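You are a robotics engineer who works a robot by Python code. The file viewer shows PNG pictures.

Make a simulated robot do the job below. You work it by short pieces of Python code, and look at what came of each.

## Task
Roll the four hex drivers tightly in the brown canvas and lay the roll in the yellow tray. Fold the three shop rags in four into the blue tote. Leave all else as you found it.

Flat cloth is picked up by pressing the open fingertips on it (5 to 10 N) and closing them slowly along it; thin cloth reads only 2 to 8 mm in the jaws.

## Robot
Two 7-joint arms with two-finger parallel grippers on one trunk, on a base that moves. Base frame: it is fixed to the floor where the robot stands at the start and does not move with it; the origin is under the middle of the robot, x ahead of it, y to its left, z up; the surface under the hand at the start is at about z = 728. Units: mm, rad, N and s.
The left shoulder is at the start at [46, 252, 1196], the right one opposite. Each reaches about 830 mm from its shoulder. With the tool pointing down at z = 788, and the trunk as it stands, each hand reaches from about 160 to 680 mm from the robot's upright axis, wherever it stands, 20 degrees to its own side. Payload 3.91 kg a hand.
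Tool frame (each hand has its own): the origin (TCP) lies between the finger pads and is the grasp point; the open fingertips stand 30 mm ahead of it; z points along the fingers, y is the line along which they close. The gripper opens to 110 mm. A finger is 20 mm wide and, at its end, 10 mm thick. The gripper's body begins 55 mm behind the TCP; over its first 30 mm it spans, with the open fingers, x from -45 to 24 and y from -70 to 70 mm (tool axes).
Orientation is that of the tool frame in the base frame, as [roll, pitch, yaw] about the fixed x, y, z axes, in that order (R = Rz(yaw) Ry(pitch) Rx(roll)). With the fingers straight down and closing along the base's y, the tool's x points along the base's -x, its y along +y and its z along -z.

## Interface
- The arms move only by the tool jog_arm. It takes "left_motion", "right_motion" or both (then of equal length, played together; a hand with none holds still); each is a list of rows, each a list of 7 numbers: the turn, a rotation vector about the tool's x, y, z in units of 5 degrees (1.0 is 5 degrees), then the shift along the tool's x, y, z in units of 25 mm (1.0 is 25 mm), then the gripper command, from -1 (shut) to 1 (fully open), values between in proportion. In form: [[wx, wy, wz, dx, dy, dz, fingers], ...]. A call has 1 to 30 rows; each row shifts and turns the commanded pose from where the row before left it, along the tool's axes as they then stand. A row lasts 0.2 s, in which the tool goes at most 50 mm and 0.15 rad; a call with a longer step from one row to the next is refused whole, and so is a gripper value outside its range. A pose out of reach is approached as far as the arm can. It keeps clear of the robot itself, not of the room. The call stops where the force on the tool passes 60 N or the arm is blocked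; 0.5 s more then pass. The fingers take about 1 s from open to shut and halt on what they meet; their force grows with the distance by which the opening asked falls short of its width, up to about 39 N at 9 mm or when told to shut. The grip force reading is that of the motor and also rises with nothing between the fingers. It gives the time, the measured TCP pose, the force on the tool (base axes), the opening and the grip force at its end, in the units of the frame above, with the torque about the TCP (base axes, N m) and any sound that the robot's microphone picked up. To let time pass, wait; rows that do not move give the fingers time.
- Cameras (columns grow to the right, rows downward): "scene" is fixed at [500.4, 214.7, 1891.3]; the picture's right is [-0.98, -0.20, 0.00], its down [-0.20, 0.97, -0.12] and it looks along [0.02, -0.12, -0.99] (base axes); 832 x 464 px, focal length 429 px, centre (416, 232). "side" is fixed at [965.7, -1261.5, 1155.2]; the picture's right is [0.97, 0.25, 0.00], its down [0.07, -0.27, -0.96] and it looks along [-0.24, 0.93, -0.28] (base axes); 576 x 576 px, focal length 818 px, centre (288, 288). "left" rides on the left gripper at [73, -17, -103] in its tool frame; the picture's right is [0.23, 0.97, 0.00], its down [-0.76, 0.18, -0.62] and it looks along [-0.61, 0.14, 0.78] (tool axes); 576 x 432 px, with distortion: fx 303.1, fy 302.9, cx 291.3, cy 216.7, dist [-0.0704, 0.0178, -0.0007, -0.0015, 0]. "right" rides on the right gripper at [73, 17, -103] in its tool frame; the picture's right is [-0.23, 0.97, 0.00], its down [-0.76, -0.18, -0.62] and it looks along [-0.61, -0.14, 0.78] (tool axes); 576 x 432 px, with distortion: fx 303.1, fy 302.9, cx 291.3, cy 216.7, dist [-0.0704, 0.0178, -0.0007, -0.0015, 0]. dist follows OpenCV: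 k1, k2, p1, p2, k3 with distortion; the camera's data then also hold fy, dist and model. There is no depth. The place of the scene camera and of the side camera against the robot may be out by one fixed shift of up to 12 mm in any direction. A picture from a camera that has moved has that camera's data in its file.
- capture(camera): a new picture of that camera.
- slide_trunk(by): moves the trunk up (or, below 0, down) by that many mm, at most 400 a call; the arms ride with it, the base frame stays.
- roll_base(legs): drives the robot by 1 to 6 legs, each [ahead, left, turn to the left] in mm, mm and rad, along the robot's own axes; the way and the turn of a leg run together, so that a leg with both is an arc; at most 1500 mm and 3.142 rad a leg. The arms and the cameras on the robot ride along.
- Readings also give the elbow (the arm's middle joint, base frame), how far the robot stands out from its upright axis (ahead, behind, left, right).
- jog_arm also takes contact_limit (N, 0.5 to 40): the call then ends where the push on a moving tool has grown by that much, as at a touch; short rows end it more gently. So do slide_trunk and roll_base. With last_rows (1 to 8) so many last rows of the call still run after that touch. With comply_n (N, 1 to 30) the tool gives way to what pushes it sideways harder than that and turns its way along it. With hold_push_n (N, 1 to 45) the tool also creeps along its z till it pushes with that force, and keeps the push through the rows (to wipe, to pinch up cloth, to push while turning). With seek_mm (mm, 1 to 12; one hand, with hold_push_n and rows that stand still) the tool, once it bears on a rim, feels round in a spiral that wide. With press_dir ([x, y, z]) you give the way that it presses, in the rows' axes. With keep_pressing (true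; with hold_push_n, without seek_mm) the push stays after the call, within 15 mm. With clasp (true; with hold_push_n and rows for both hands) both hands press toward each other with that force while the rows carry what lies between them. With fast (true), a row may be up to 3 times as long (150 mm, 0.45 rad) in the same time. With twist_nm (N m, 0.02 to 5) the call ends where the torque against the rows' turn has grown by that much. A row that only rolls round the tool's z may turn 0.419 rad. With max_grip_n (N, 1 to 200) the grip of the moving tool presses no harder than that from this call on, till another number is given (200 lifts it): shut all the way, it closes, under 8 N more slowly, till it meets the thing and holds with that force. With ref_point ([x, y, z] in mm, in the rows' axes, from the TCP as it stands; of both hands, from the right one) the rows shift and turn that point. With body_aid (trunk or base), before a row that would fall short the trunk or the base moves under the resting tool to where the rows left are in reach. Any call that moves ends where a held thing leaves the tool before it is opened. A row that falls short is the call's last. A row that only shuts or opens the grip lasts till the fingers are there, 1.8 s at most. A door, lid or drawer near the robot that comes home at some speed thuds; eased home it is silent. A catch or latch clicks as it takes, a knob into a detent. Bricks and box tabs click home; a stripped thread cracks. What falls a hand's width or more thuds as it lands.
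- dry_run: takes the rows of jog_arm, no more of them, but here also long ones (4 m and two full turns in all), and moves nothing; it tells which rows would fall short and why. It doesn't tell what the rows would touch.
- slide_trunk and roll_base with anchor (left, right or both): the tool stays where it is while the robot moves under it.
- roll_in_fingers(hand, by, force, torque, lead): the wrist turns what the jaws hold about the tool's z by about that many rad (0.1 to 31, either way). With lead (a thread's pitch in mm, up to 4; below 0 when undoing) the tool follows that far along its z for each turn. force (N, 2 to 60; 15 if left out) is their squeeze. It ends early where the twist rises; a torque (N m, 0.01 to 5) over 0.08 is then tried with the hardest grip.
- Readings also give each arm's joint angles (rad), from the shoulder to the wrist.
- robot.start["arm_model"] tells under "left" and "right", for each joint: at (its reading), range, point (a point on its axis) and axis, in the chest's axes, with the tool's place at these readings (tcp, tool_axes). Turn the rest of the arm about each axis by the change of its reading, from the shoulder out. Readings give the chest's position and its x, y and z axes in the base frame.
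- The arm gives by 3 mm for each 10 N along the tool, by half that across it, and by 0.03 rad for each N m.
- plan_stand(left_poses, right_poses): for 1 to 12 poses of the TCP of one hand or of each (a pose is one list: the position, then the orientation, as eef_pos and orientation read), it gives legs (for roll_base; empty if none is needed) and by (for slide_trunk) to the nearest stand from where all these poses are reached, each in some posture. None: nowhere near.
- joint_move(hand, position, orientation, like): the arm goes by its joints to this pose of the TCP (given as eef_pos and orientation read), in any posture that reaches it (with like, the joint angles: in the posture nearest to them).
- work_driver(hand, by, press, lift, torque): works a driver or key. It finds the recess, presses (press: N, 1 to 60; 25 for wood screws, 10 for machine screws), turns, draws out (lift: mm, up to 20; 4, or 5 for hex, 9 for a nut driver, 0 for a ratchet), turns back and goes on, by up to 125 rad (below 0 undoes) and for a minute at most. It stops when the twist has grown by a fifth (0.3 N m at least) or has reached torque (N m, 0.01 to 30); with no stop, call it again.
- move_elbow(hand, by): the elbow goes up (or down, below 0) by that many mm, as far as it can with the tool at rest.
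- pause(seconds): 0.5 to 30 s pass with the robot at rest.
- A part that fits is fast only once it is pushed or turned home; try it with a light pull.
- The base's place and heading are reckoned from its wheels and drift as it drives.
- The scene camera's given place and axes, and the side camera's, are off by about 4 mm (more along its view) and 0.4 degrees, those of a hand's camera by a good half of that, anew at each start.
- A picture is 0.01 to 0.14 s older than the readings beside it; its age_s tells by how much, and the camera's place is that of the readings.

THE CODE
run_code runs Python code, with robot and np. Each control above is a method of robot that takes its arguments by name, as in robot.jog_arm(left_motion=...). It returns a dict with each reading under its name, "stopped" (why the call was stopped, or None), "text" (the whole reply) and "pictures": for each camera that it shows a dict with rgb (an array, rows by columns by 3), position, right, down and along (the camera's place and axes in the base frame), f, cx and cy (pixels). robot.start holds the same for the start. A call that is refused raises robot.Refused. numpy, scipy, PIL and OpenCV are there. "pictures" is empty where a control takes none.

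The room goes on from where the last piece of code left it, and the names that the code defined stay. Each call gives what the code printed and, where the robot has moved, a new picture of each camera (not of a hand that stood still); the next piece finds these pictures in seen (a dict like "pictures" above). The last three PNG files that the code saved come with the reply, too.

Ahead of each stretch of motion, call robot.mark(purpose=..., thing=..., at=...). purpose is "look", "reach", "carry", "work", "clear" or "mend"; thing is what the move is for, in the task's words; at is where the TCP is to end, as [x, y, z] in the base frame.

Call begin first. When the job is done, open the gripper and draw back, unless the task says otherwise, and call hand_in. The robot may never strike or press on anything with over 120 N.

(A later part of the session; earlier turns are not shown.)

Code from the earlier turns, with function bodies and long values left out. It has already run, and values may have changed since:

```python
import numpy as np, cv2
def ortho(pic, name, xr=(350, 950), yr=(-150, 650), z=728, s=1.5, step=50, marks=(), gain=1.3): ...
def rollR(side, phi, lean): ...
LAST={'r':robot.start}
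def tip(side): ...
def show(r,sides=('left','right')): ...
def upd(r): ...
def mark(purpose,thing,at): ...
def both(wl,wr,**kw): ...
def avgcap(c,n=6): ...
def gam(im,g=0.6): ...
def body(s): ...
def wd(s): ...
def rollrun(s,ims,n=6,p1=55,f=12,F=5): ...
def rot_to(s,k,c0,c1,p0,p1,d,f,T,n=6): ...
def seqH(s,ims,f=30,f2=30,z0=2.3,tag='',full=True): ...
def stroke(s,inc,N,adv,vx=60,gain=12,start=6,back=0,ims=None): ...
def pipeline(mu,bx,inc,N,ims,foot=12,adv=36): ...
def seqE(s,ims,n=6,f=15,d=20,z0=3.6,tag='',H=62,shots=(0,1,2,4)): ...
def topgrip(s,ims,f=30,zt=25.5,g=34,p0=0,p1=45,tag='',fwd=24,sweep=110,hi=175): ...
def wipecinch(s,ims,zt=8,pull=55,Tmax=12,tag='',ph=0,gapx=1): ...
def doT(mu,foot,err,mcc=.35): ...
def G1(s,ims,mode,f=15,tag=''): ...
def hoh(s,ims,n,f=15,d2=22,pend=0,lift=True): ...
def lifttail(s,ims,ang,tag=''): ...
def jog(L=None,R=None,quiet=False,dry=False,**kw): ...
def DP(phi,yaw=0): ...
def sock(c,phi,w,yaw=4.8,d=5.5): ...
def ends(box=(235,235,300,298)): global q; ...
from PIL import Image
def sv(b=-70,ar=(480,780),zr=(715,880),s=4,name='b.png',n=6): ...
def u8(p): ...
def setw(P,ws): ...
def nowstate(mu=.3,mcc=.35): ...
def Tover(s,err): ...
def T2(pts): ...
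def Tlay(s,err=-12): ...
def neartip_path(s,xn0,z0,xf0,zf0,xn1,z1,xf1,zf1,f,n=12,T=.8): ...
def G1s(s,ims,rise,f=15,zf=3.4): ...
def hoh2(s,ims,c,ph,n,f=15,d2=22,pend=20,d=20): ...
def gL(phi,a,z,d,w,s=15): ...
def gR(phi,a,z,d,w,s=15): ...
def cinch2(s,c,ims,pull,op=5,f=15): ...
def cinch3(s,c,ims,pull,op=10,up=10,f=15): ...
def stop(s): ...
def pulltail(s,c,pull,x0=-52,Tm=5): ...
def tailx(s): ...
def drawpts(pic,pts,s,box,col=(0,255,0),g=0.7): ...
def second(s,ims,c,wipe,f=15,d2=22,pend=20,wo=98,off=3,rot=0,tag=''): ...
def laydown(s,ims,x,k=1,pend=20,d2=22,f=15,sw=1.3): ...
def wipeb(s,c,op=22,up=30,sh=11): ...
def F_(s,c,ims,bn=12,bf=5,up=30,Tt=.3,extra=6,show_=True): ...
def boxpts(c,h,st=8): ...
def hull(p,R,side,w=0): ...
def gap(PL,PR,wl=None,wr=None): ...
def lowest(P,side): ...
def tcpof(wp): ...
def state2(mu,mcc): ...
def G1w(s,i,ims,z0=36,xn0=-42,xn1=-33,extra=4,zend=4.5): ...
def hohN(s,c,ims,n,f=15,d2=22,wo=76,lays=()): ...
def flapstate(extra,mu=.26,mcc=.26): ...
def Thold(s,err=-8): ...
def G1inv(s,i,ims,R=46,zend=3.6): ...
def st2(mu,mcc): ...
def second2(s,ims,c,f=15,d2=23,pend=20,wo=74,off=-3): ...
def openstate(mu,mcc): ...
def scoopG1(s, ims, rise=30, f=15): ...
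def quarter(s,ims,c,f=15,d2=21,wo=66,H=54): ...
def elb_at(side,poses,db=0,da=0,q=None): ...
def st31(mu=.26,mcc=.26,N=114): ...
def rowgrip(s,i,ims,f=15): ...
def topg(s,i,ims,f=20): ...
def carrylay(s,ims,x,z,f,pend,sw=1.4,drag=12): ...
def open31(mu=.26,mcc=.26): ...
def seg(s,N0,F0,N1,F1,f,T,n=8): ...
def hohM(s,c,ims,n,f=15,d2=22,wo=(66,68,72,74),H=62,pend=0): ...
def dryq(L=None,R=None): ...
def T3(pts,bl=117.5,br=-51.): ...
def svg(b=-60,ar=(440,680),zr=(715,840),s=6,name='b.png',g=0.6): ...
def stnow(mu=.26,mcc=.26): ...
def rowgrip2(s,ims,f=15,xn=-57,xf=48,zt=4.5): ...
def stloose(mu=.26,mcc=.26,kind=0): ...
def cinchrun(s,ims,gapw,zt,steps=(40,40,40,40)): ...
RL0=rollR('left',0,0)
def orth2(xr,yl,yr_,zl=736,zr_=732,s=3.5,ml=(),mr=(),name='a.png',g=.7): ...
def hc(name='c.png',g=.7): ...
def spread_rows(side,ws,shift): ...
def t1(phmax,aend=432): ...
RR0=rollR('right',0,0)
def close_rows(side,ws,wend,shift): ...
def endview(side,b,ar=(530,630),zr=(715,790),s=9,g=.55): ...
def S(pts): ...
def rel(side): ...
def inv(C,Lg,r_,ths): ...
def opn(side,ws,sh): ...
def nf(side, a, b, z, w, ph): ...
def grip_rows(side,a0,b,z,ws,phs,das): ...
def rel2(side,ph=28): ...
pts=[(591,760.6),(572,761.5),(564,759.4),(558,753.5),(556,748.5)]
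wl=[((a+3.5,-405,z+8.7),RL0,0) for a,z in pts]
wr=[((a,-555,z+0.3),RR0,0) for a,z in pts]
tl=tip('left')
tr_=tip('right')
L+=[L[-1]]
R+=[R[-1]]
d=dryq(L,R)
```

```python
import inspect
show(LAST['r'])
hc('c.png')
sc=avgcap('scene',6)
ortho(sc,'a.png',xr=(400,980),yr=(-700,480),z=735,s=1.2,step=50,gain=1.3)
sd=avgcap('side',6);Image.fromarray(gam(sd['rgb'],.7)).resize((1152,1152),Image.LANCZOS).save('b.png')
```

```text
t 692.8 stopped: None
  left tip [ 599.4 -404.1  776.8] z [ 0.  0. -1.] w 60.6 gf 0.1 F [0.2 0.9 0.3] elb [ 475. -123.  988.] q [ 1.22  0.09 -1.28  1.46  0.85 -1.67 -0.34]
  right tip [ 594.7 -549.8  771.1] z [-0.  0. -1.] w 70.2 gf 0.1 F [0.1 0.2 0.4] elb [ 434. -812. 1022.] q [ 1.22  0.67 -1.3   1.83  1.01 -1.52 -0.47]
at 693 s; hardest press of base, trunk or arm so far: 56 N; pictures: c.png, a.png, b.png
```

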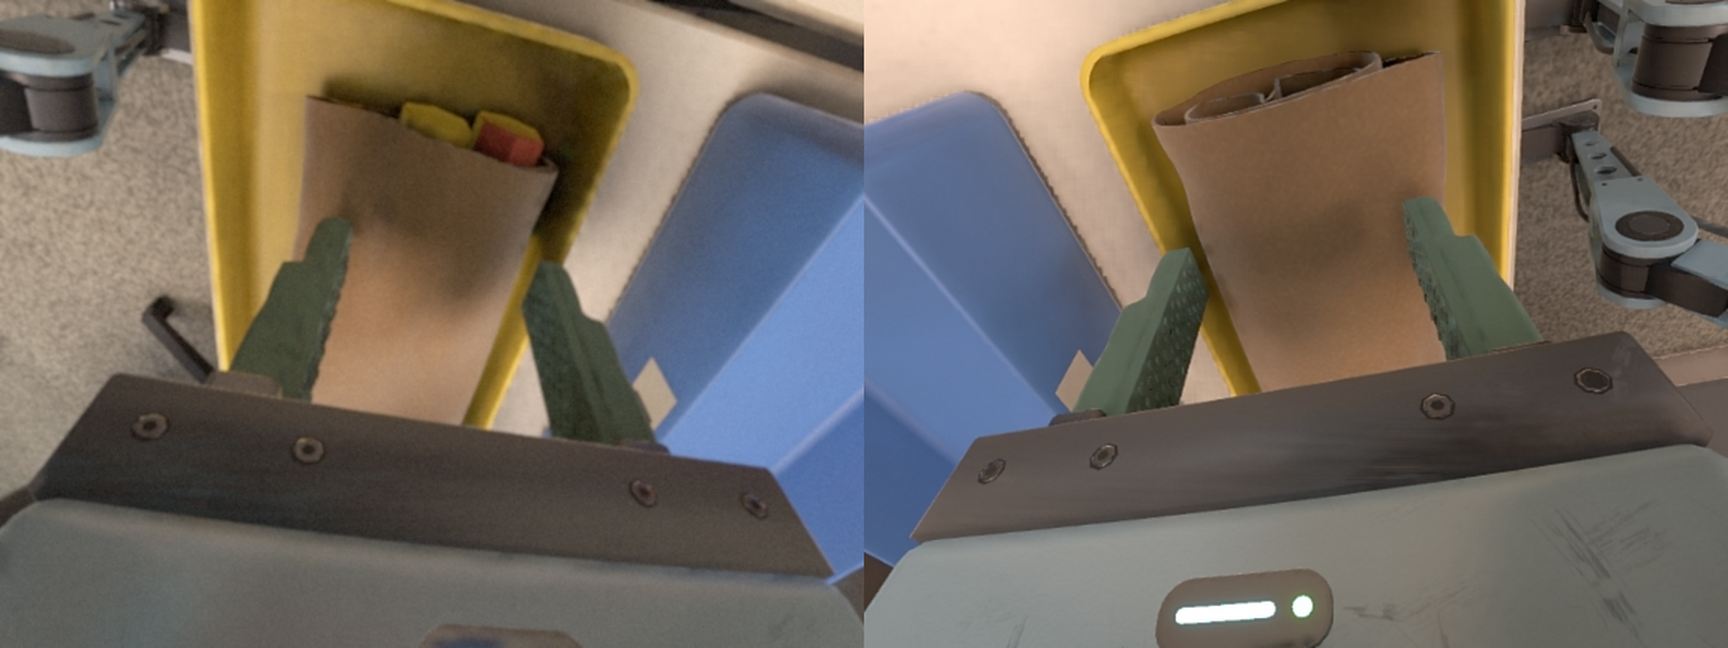

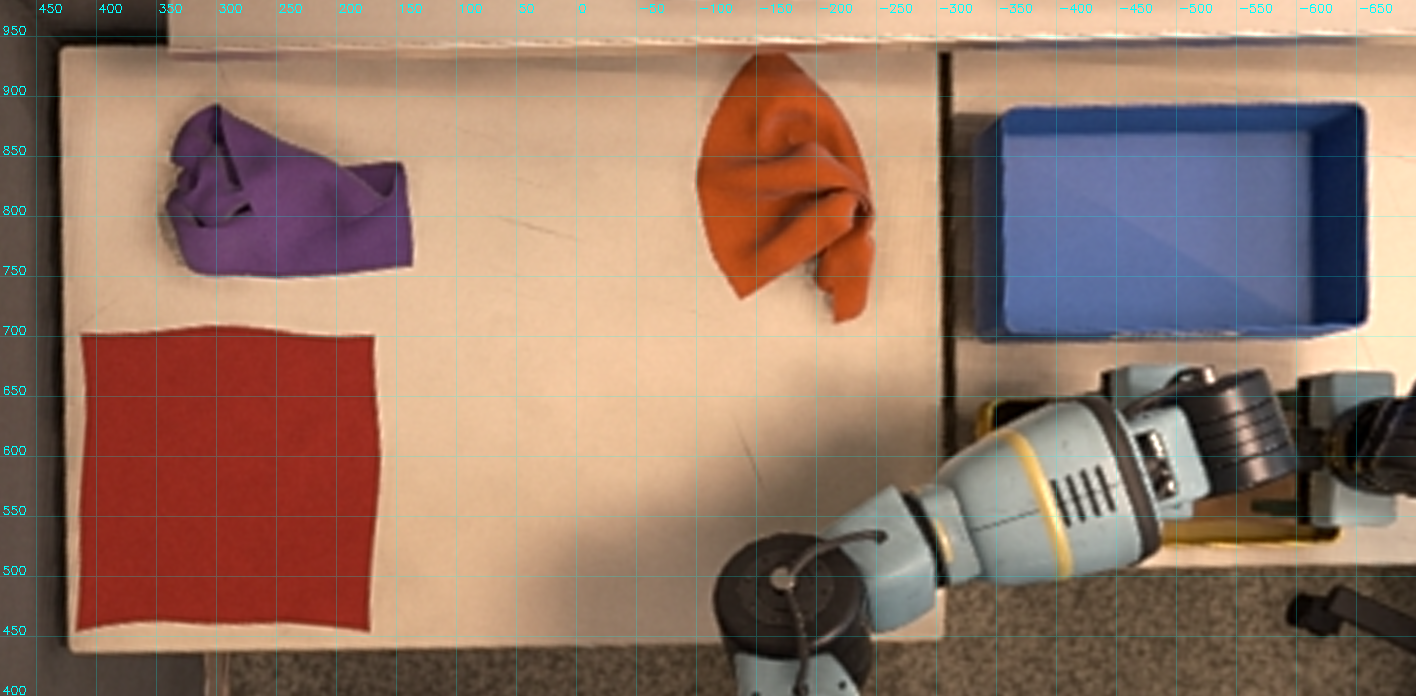

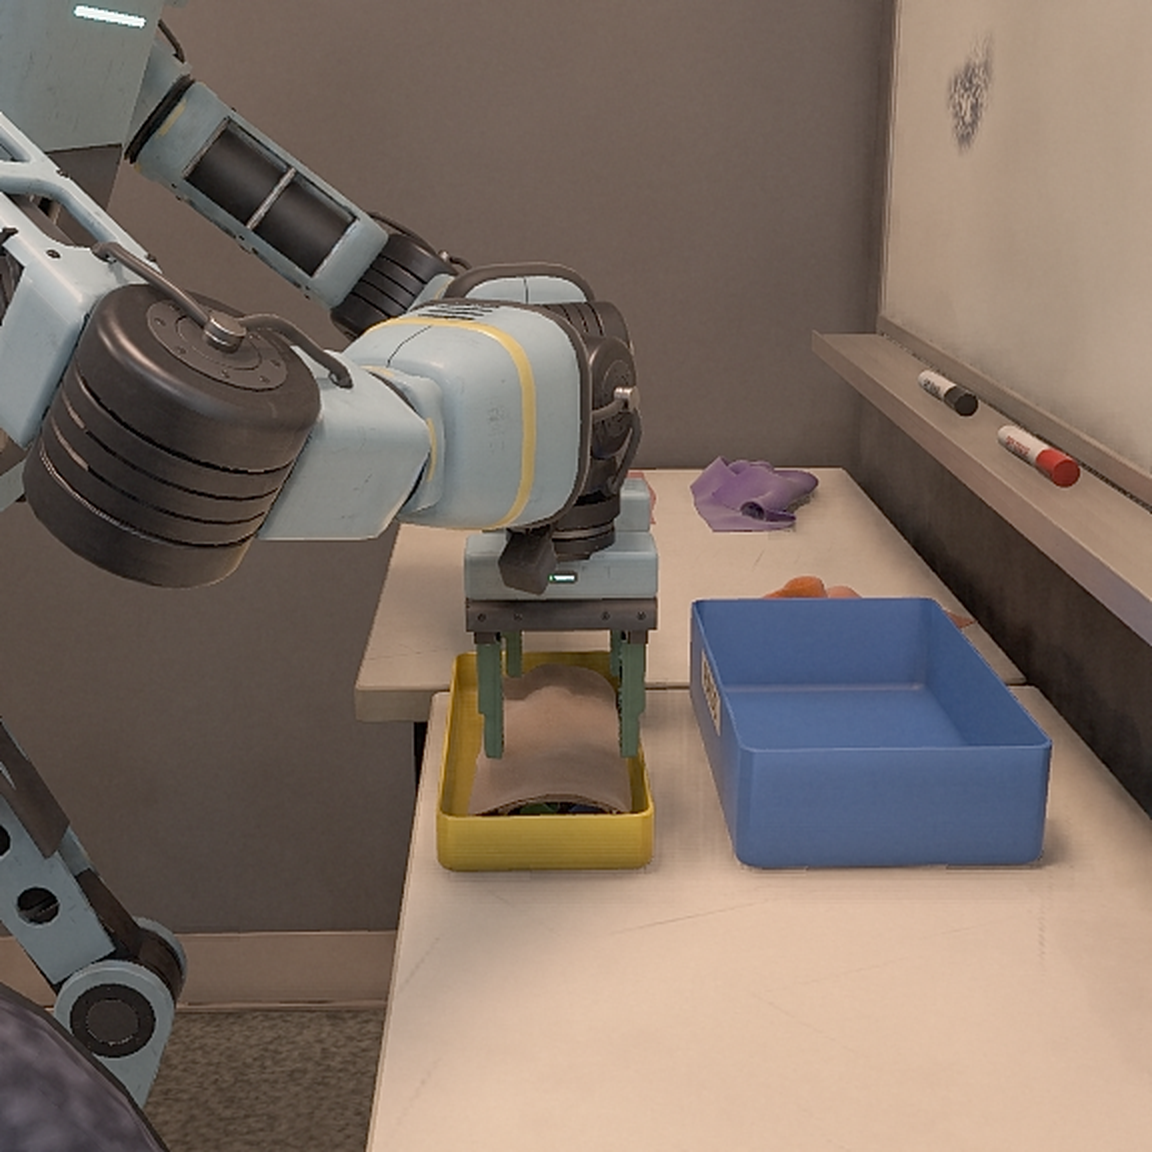

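```python
mark('reach','canvas roll',(595,-550,770))
tl=tip('left');tr=tip('right')
L,R=both([((tl[0],tl[1],747),rollR('left',0,0),None)],[((tr[0],tr[1],740),rollR('right',0,0),None)],v=40)
t=dryq(L,R);print(t[:100])
if t.startswith('every'):
    r=jog(L,R,contact_limit=6)
hc('c.png')
svg(-590,(500,680),(715,830),6,'b.png')
```

```text
every row is in reach
t 694.6 stopped: None
  left tip [ 599.1 -405.1  747.1] z [-0.  0. -1.] w 60.8 gf 0.0 F [0.1 0.9 2.3] elb [ 468. -127.  979.] q [ 1.19  0.08 -1.3   1.4   0.82 -1.6  -0.37]
  right tip [ 594.5 -549.9  740.1] z [ 0.   -0.01 -1.  ] w 70.2 gf 0.3 F [-0.3  0.2  1.5] elb [ 430. -805. 1010.] q [ 1.18  0.64 -1.33  1.76  0.95 -1.47 -0.49]
at 695 s; hardest press of base, trunk or arm so far: 56 N; pictures: scene, right, left, side, c.png, b.png
```

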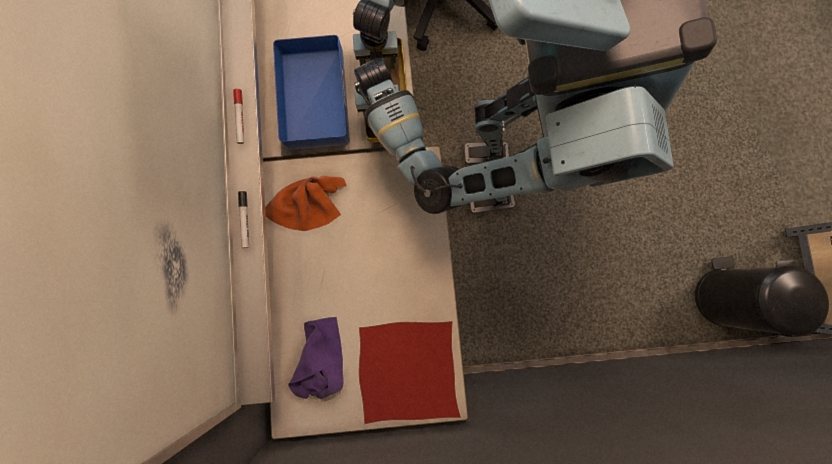

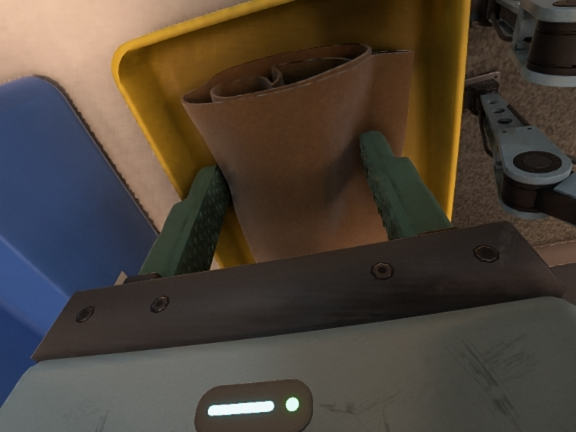

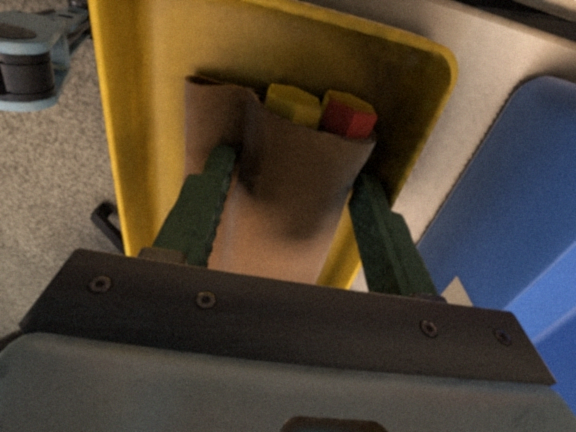

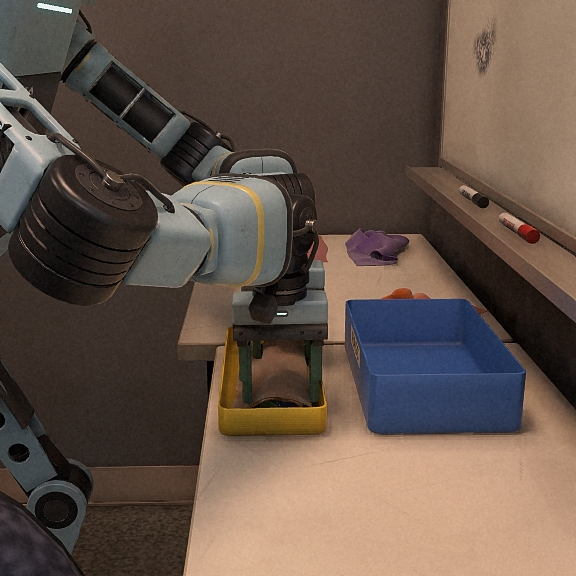

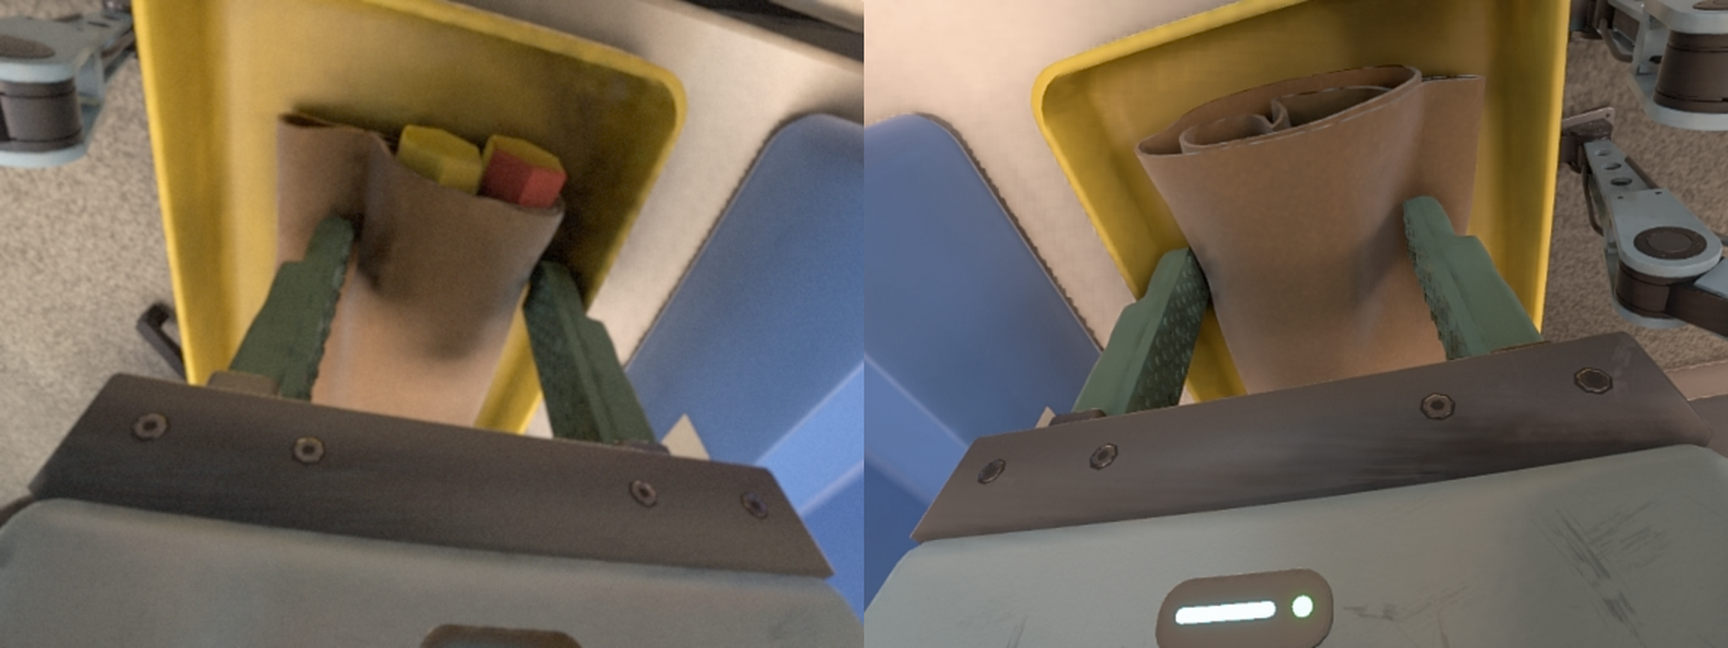

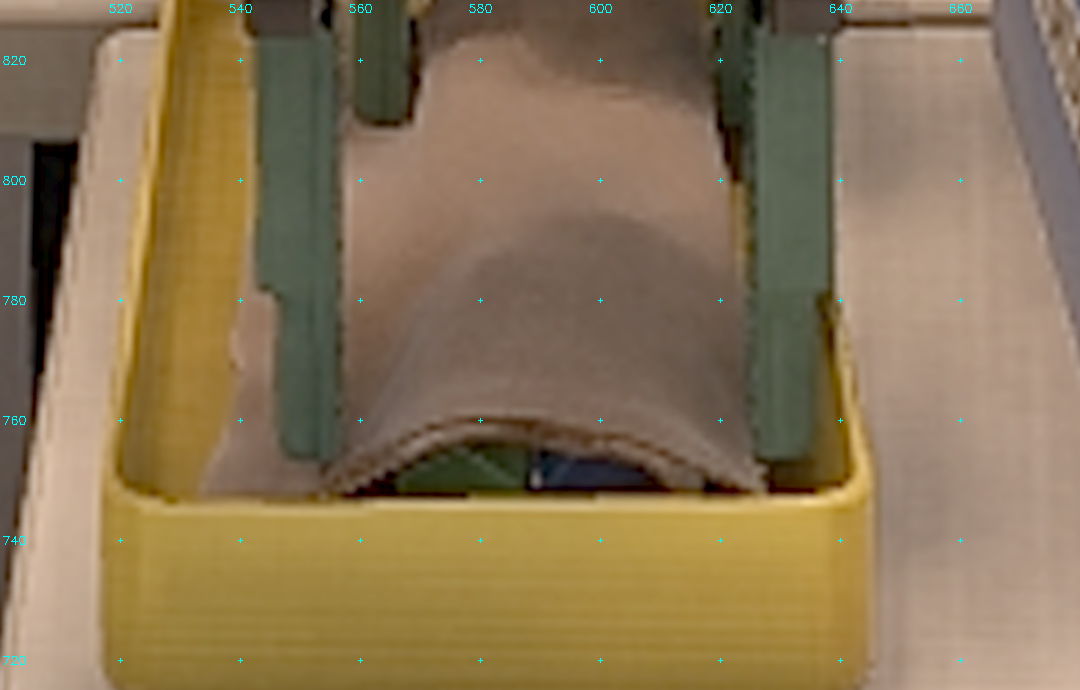

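```python
mark('work','canvas roll',(590,-550,770))
tl=tip('left');tr=tip('right')
aL=tl[0]-60.8/2;aR=tr[0]-70.2/2
wsL=[57,53,49,44,38,32,26,18,0,0,0]
wsR=[64,57,50,44,38,32,26,18,0,0,0]
daL=[1,3,5,6,7,8.5,10,10,10,10,10]
daR=[3,7,11,13,15,16.5,18,18,18,18,18]
L=grip_rows('left',aL,tl[1],747,wsL,[0]*11,daL)
R=grip_rows('right',aR,tr[1],740,wsR,[0]*11,daR)
t=dryq(L,R);print(t[:100])
if t.startswith('every'):
    r=jog(L,R,max_grip_n=200)
hc('c.png')
svg(-590,(500,680),(715,830),6,'b.png')
```

```text
every row is in reach
t 697.3 stopped: None
  left tip [ 592.7 -405.1  748.7] z [ 0.   -0.01 -1.  ] w 47.3 gf 36.7 F [-2.2  1.8  6.1] elb [ 466. -121.  977.] q [ 1.18  0.1  -1.3   1.44  0.82 -1.6  -0.36]
  right tip [ 593.4 -550.4  740.9] z [ 0. -0. -1.] w 47.3 gf 37.6 F [3.6 0.2 2. ] elb [ 428. -806. 1010.] q [ 1.18  0.65 -1.32  1.77  0.96 -1.46 -0.48]
at 697 s; hardest press of base, trunk or arm so far: 56 N; pictures: scene, right, left, side, c.png, b.png
```

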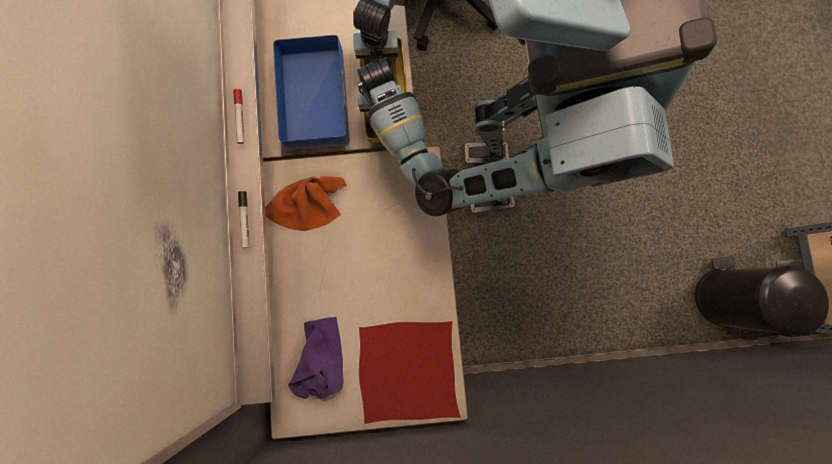

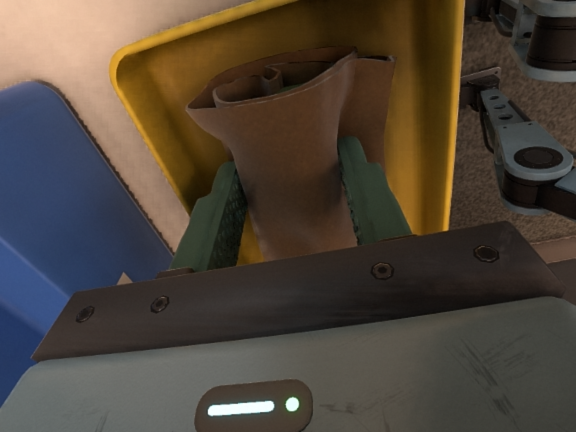

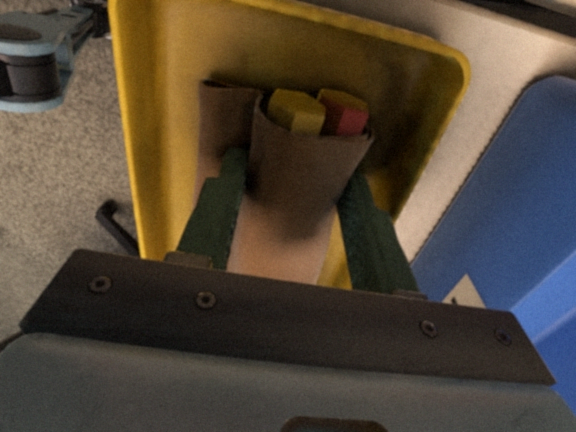

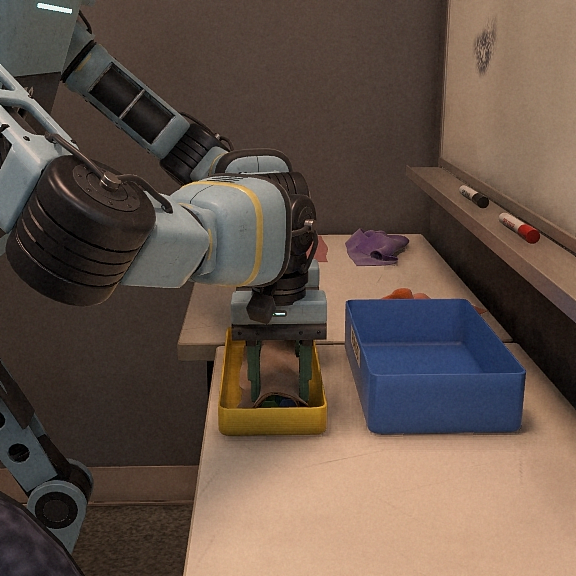

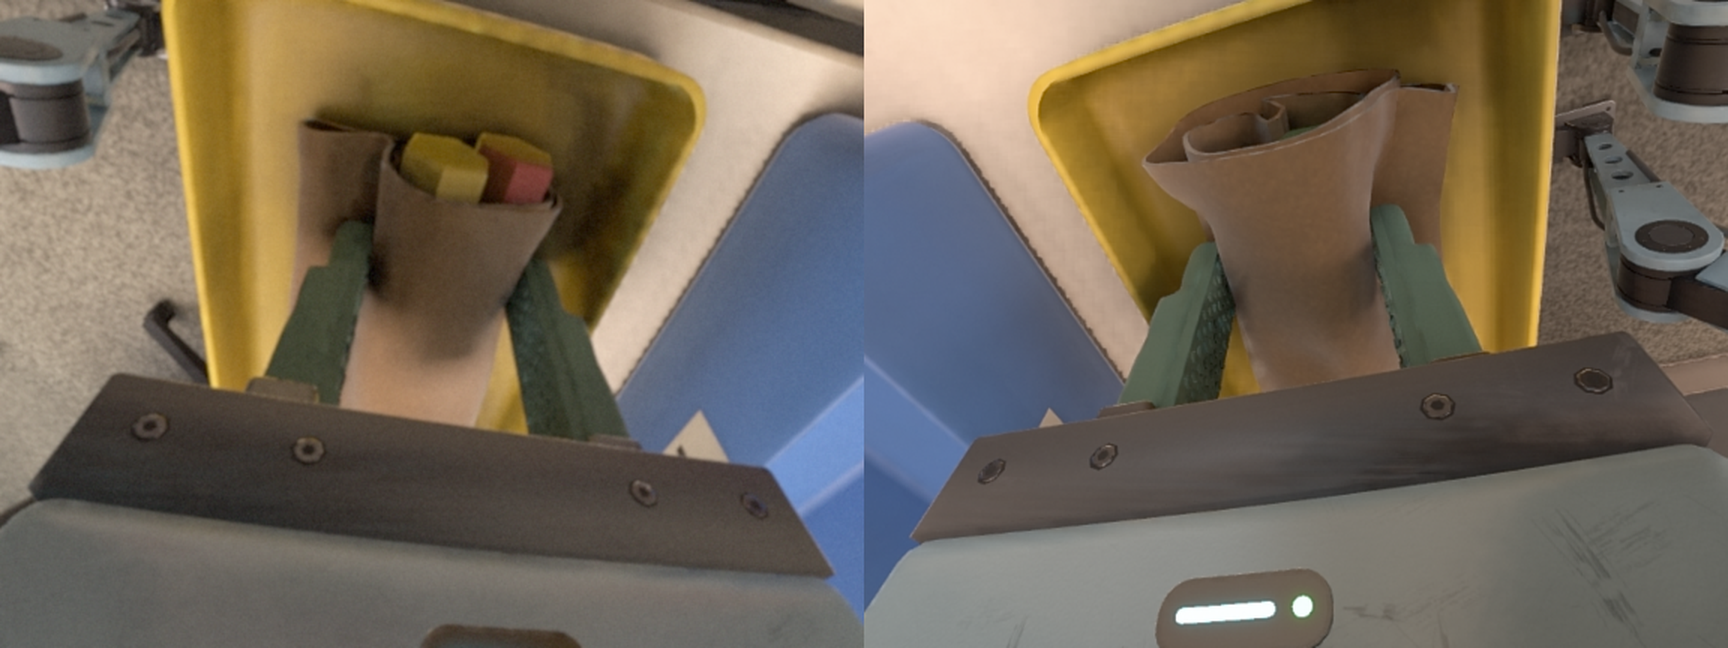

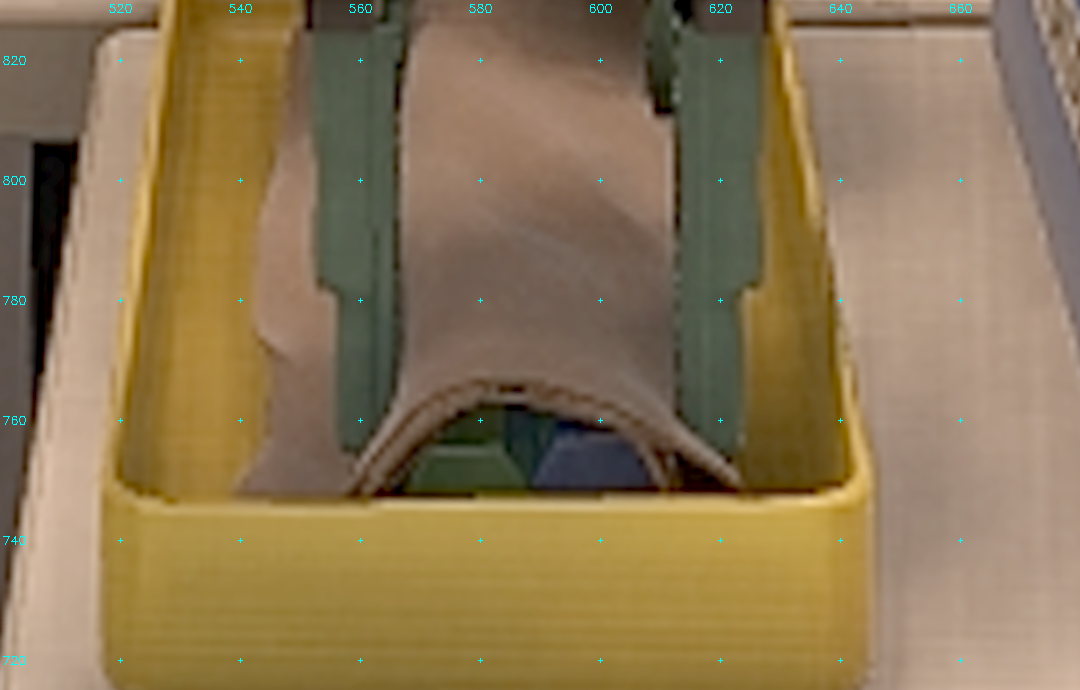

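```python
r=upd(robot.pause(seconds=2));show(r)
hc('c.png')
```

```text
t 699.3 stopped: None
  left tip [ 592.2 -405.2  749. ] z [-0.   -0.01 -1.  ] w 46.8 gf 35.2 F [-2.8  1.2  6.5] elb [ 466. -121.  977.] q [ 1.18  0.1  -1.3   1.44  0.82 -1.6  -0.36]
  right tip [ 593.3 -550.4  741. ] z [ 0. -0. -1.] w 47.3 gf 37.4 F [3.5 0.  2.1] elb [ 428. -806. 1010.] q [ 1.18  0.65 -1.32  1.77  0.96 -1.46 -0.48]
at 699 s; hardest press of base, trunk or arm so far: 56 N; pictures: scene, side, c.png
```

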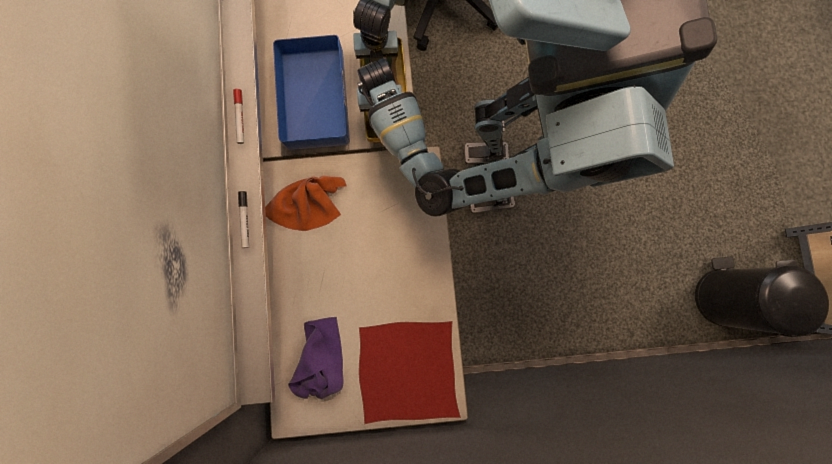

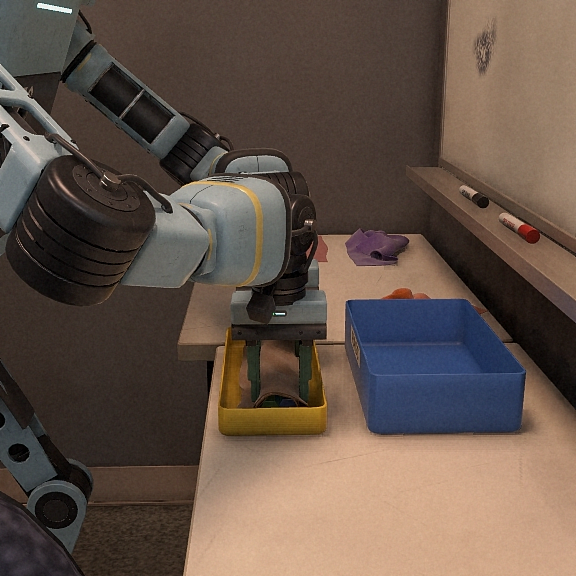

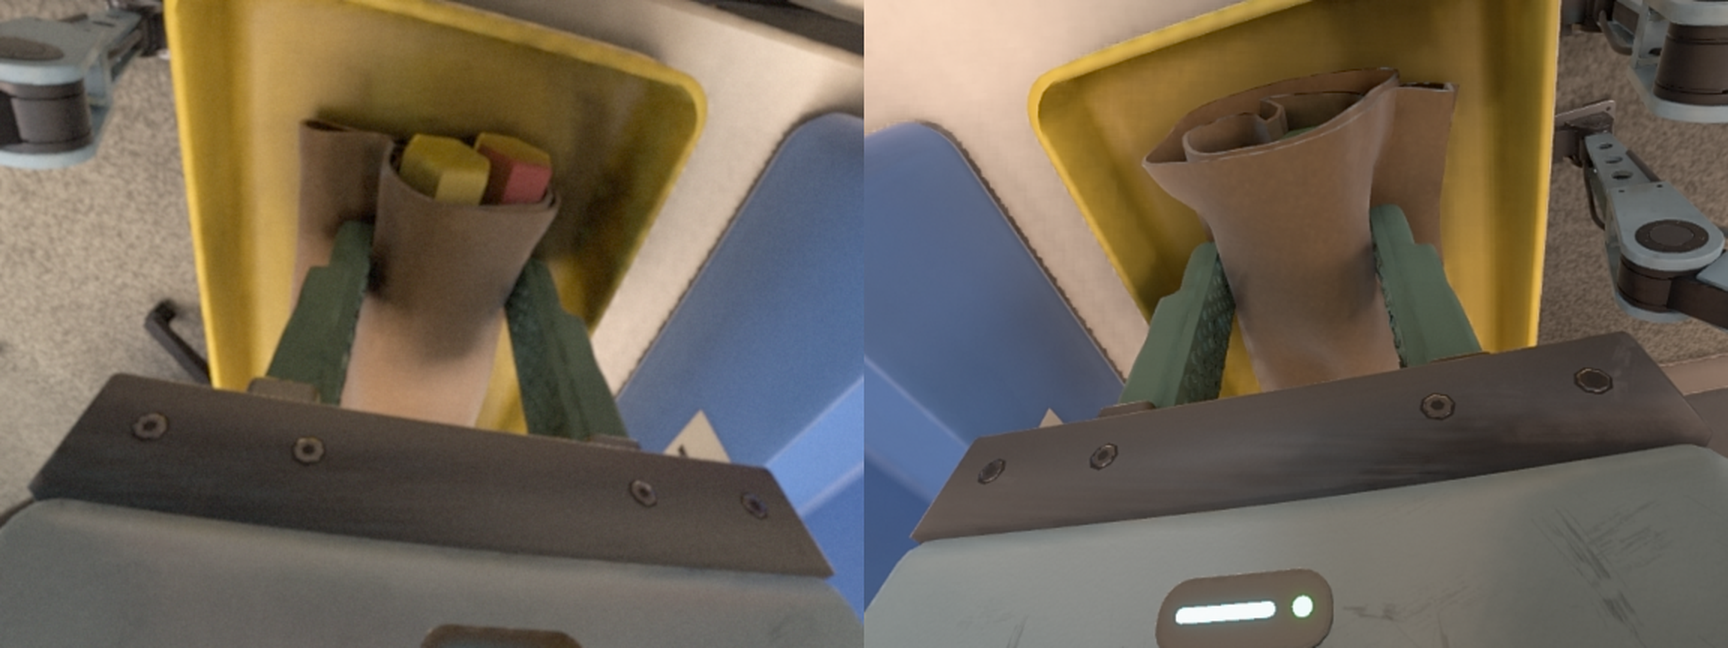

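```python
mark('work','canvas roll',(593,-550,779))
tl=tip('left');tr=tip('right')
L,R=both([((593.3,tl[1],tl[2]+7),rollR('left',0,0),0)],[((593.3,tr[1],tr[2]+8),rollR('right',0,0),0)],v=10)
L+= [L[-1]]*3;R+=[R[-1]]*3
t=dryq(L,R);print(t[:100])
if t.startswith('every'):
    r=jog(L,R)
hc('c.png')
svg(-590,(500,680),(715,830),6,'b.png')
```

```text
every row is in reach
t 701.2 stopped: None
  left tip [ 591.2 -404.8  753.1] z [-0.  0. -1.] w 46.5 gf 34.7 F [-4.5 -0.4  0.1] elb [ 467. -123.  978.] q [ 1.18  0.09 -1.3   1.44  0.82 -1.62 -0.35]
  right tip [ 593.4 -550.9  747.1] z [-0. -0. -1.] w 47.3 gf 37.4 F [ 4.8  1.9 -1.6] elb [ 429. -807. 1012.] q [ 1.18  0.65 -1.32  1.78  0.97 -1.48 -0.48]
at 701 s; hardest press of base, trunk or arm so far: 56 N; pictures: scene, right, left, side, c.png, b.png
```

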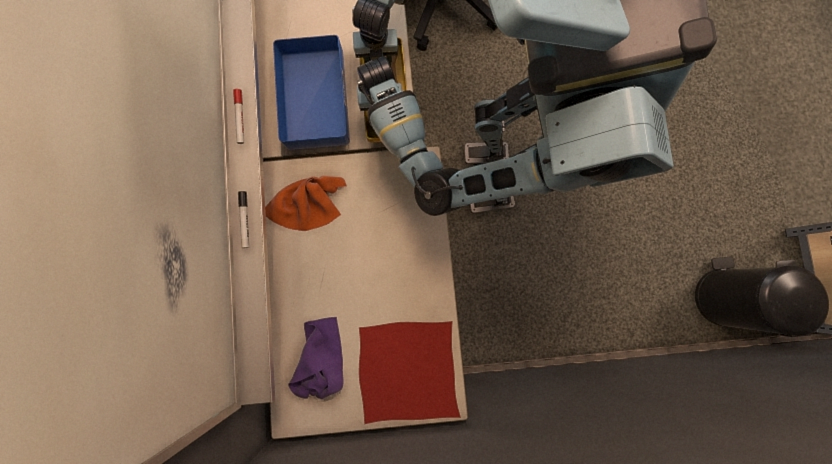

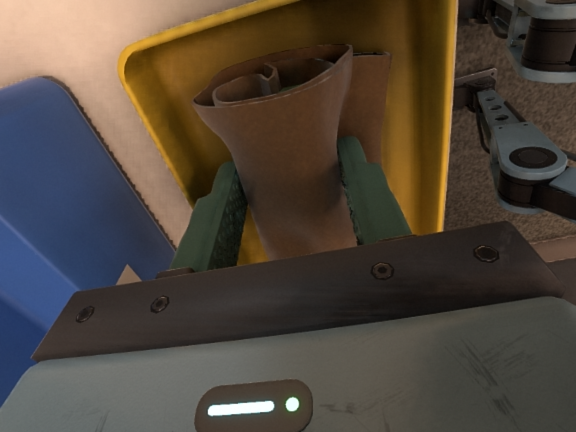

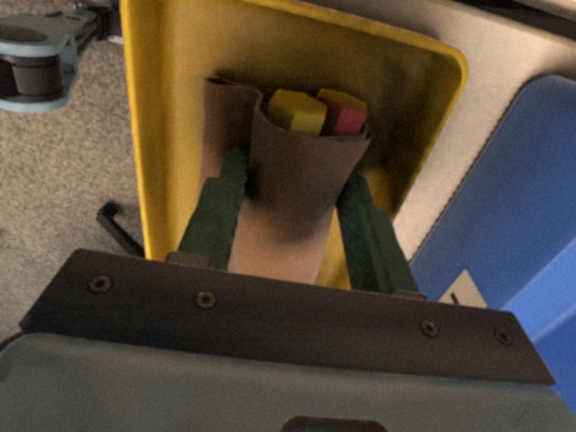

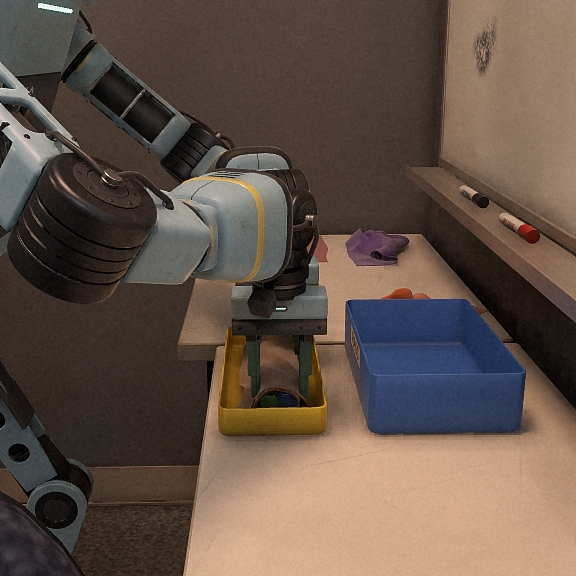

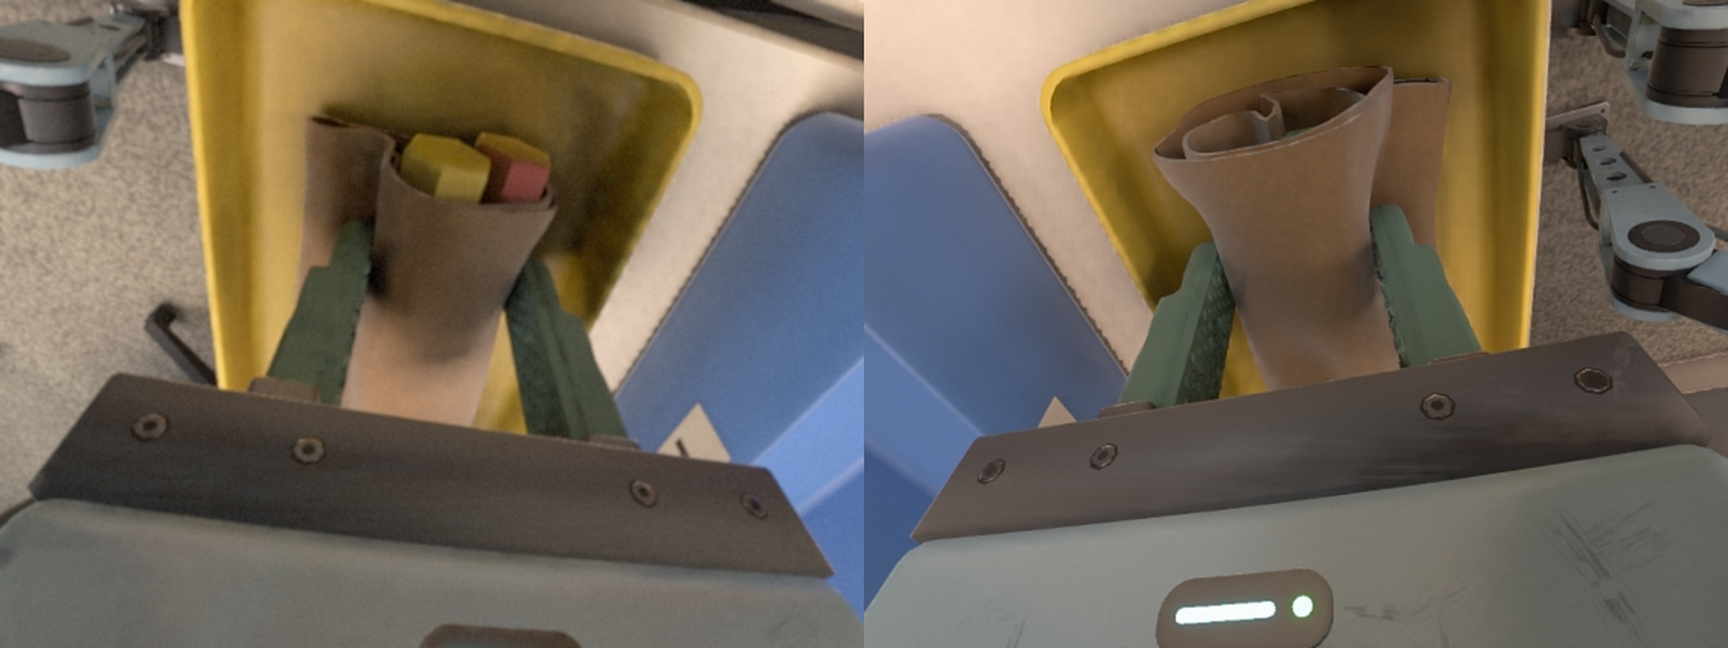

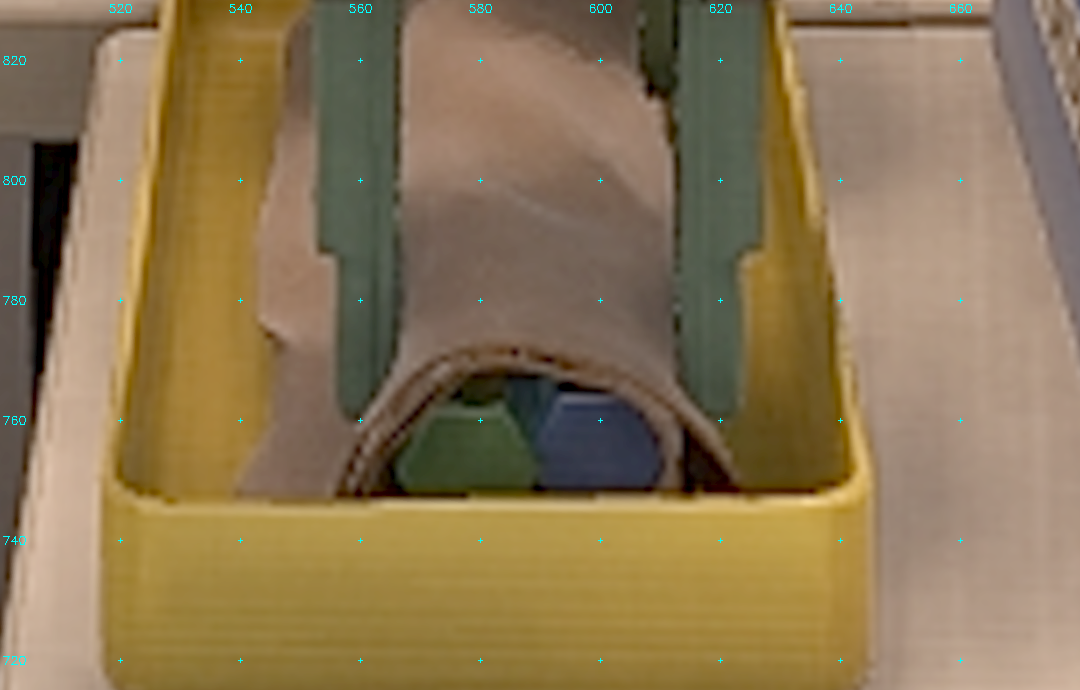

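```python
mark('work','canvas roll',(602,-551,860))
tl=tip('left');tr=tip('right')
# relieve the 4 N between the hands on the way
L,R=both([((598.2,tl[1],836),rollR('left',0,0),0)],[((603,tr[1],830),rollR('right',0,0),0)],v=70)
t=dryq(L,R);print(t[:100])
if t.startswith('every'):
    r=jog(L,R)
hc('c.png')
svg(-590,(500,700),(715,880),6,'b.png')
```

```text
every row is in reach
t 702.3 stopped: stopped in row 4 (right hand): the held thing left the tool; the commanded pose is now the measured one
  left tip [ 597.8 -404.2  798.6] z [ 0.  0. -1.] w 3.9 gf 0.0 F [ 0.5  1.  -0.6] elb [ 479. -121.  992.] q [ 1.24  0.1  -1.25  1.52  0.86 -1.72 -0.31]
  right tip [ 596.8 -550.4  792.3] z [-0.  0. -1.] w 0.0 gf 30.6 F [0.3 0.1 0.4] elb [ 437. -814. 1029.] q [ 1.24  0.68 -1.27  1.86  1.04 -1.56 -0.48]
at 702 s; hardest press of base, trunk or arm so far: 56 N; pictures: scene, right, left, side, c.png, b.png
```

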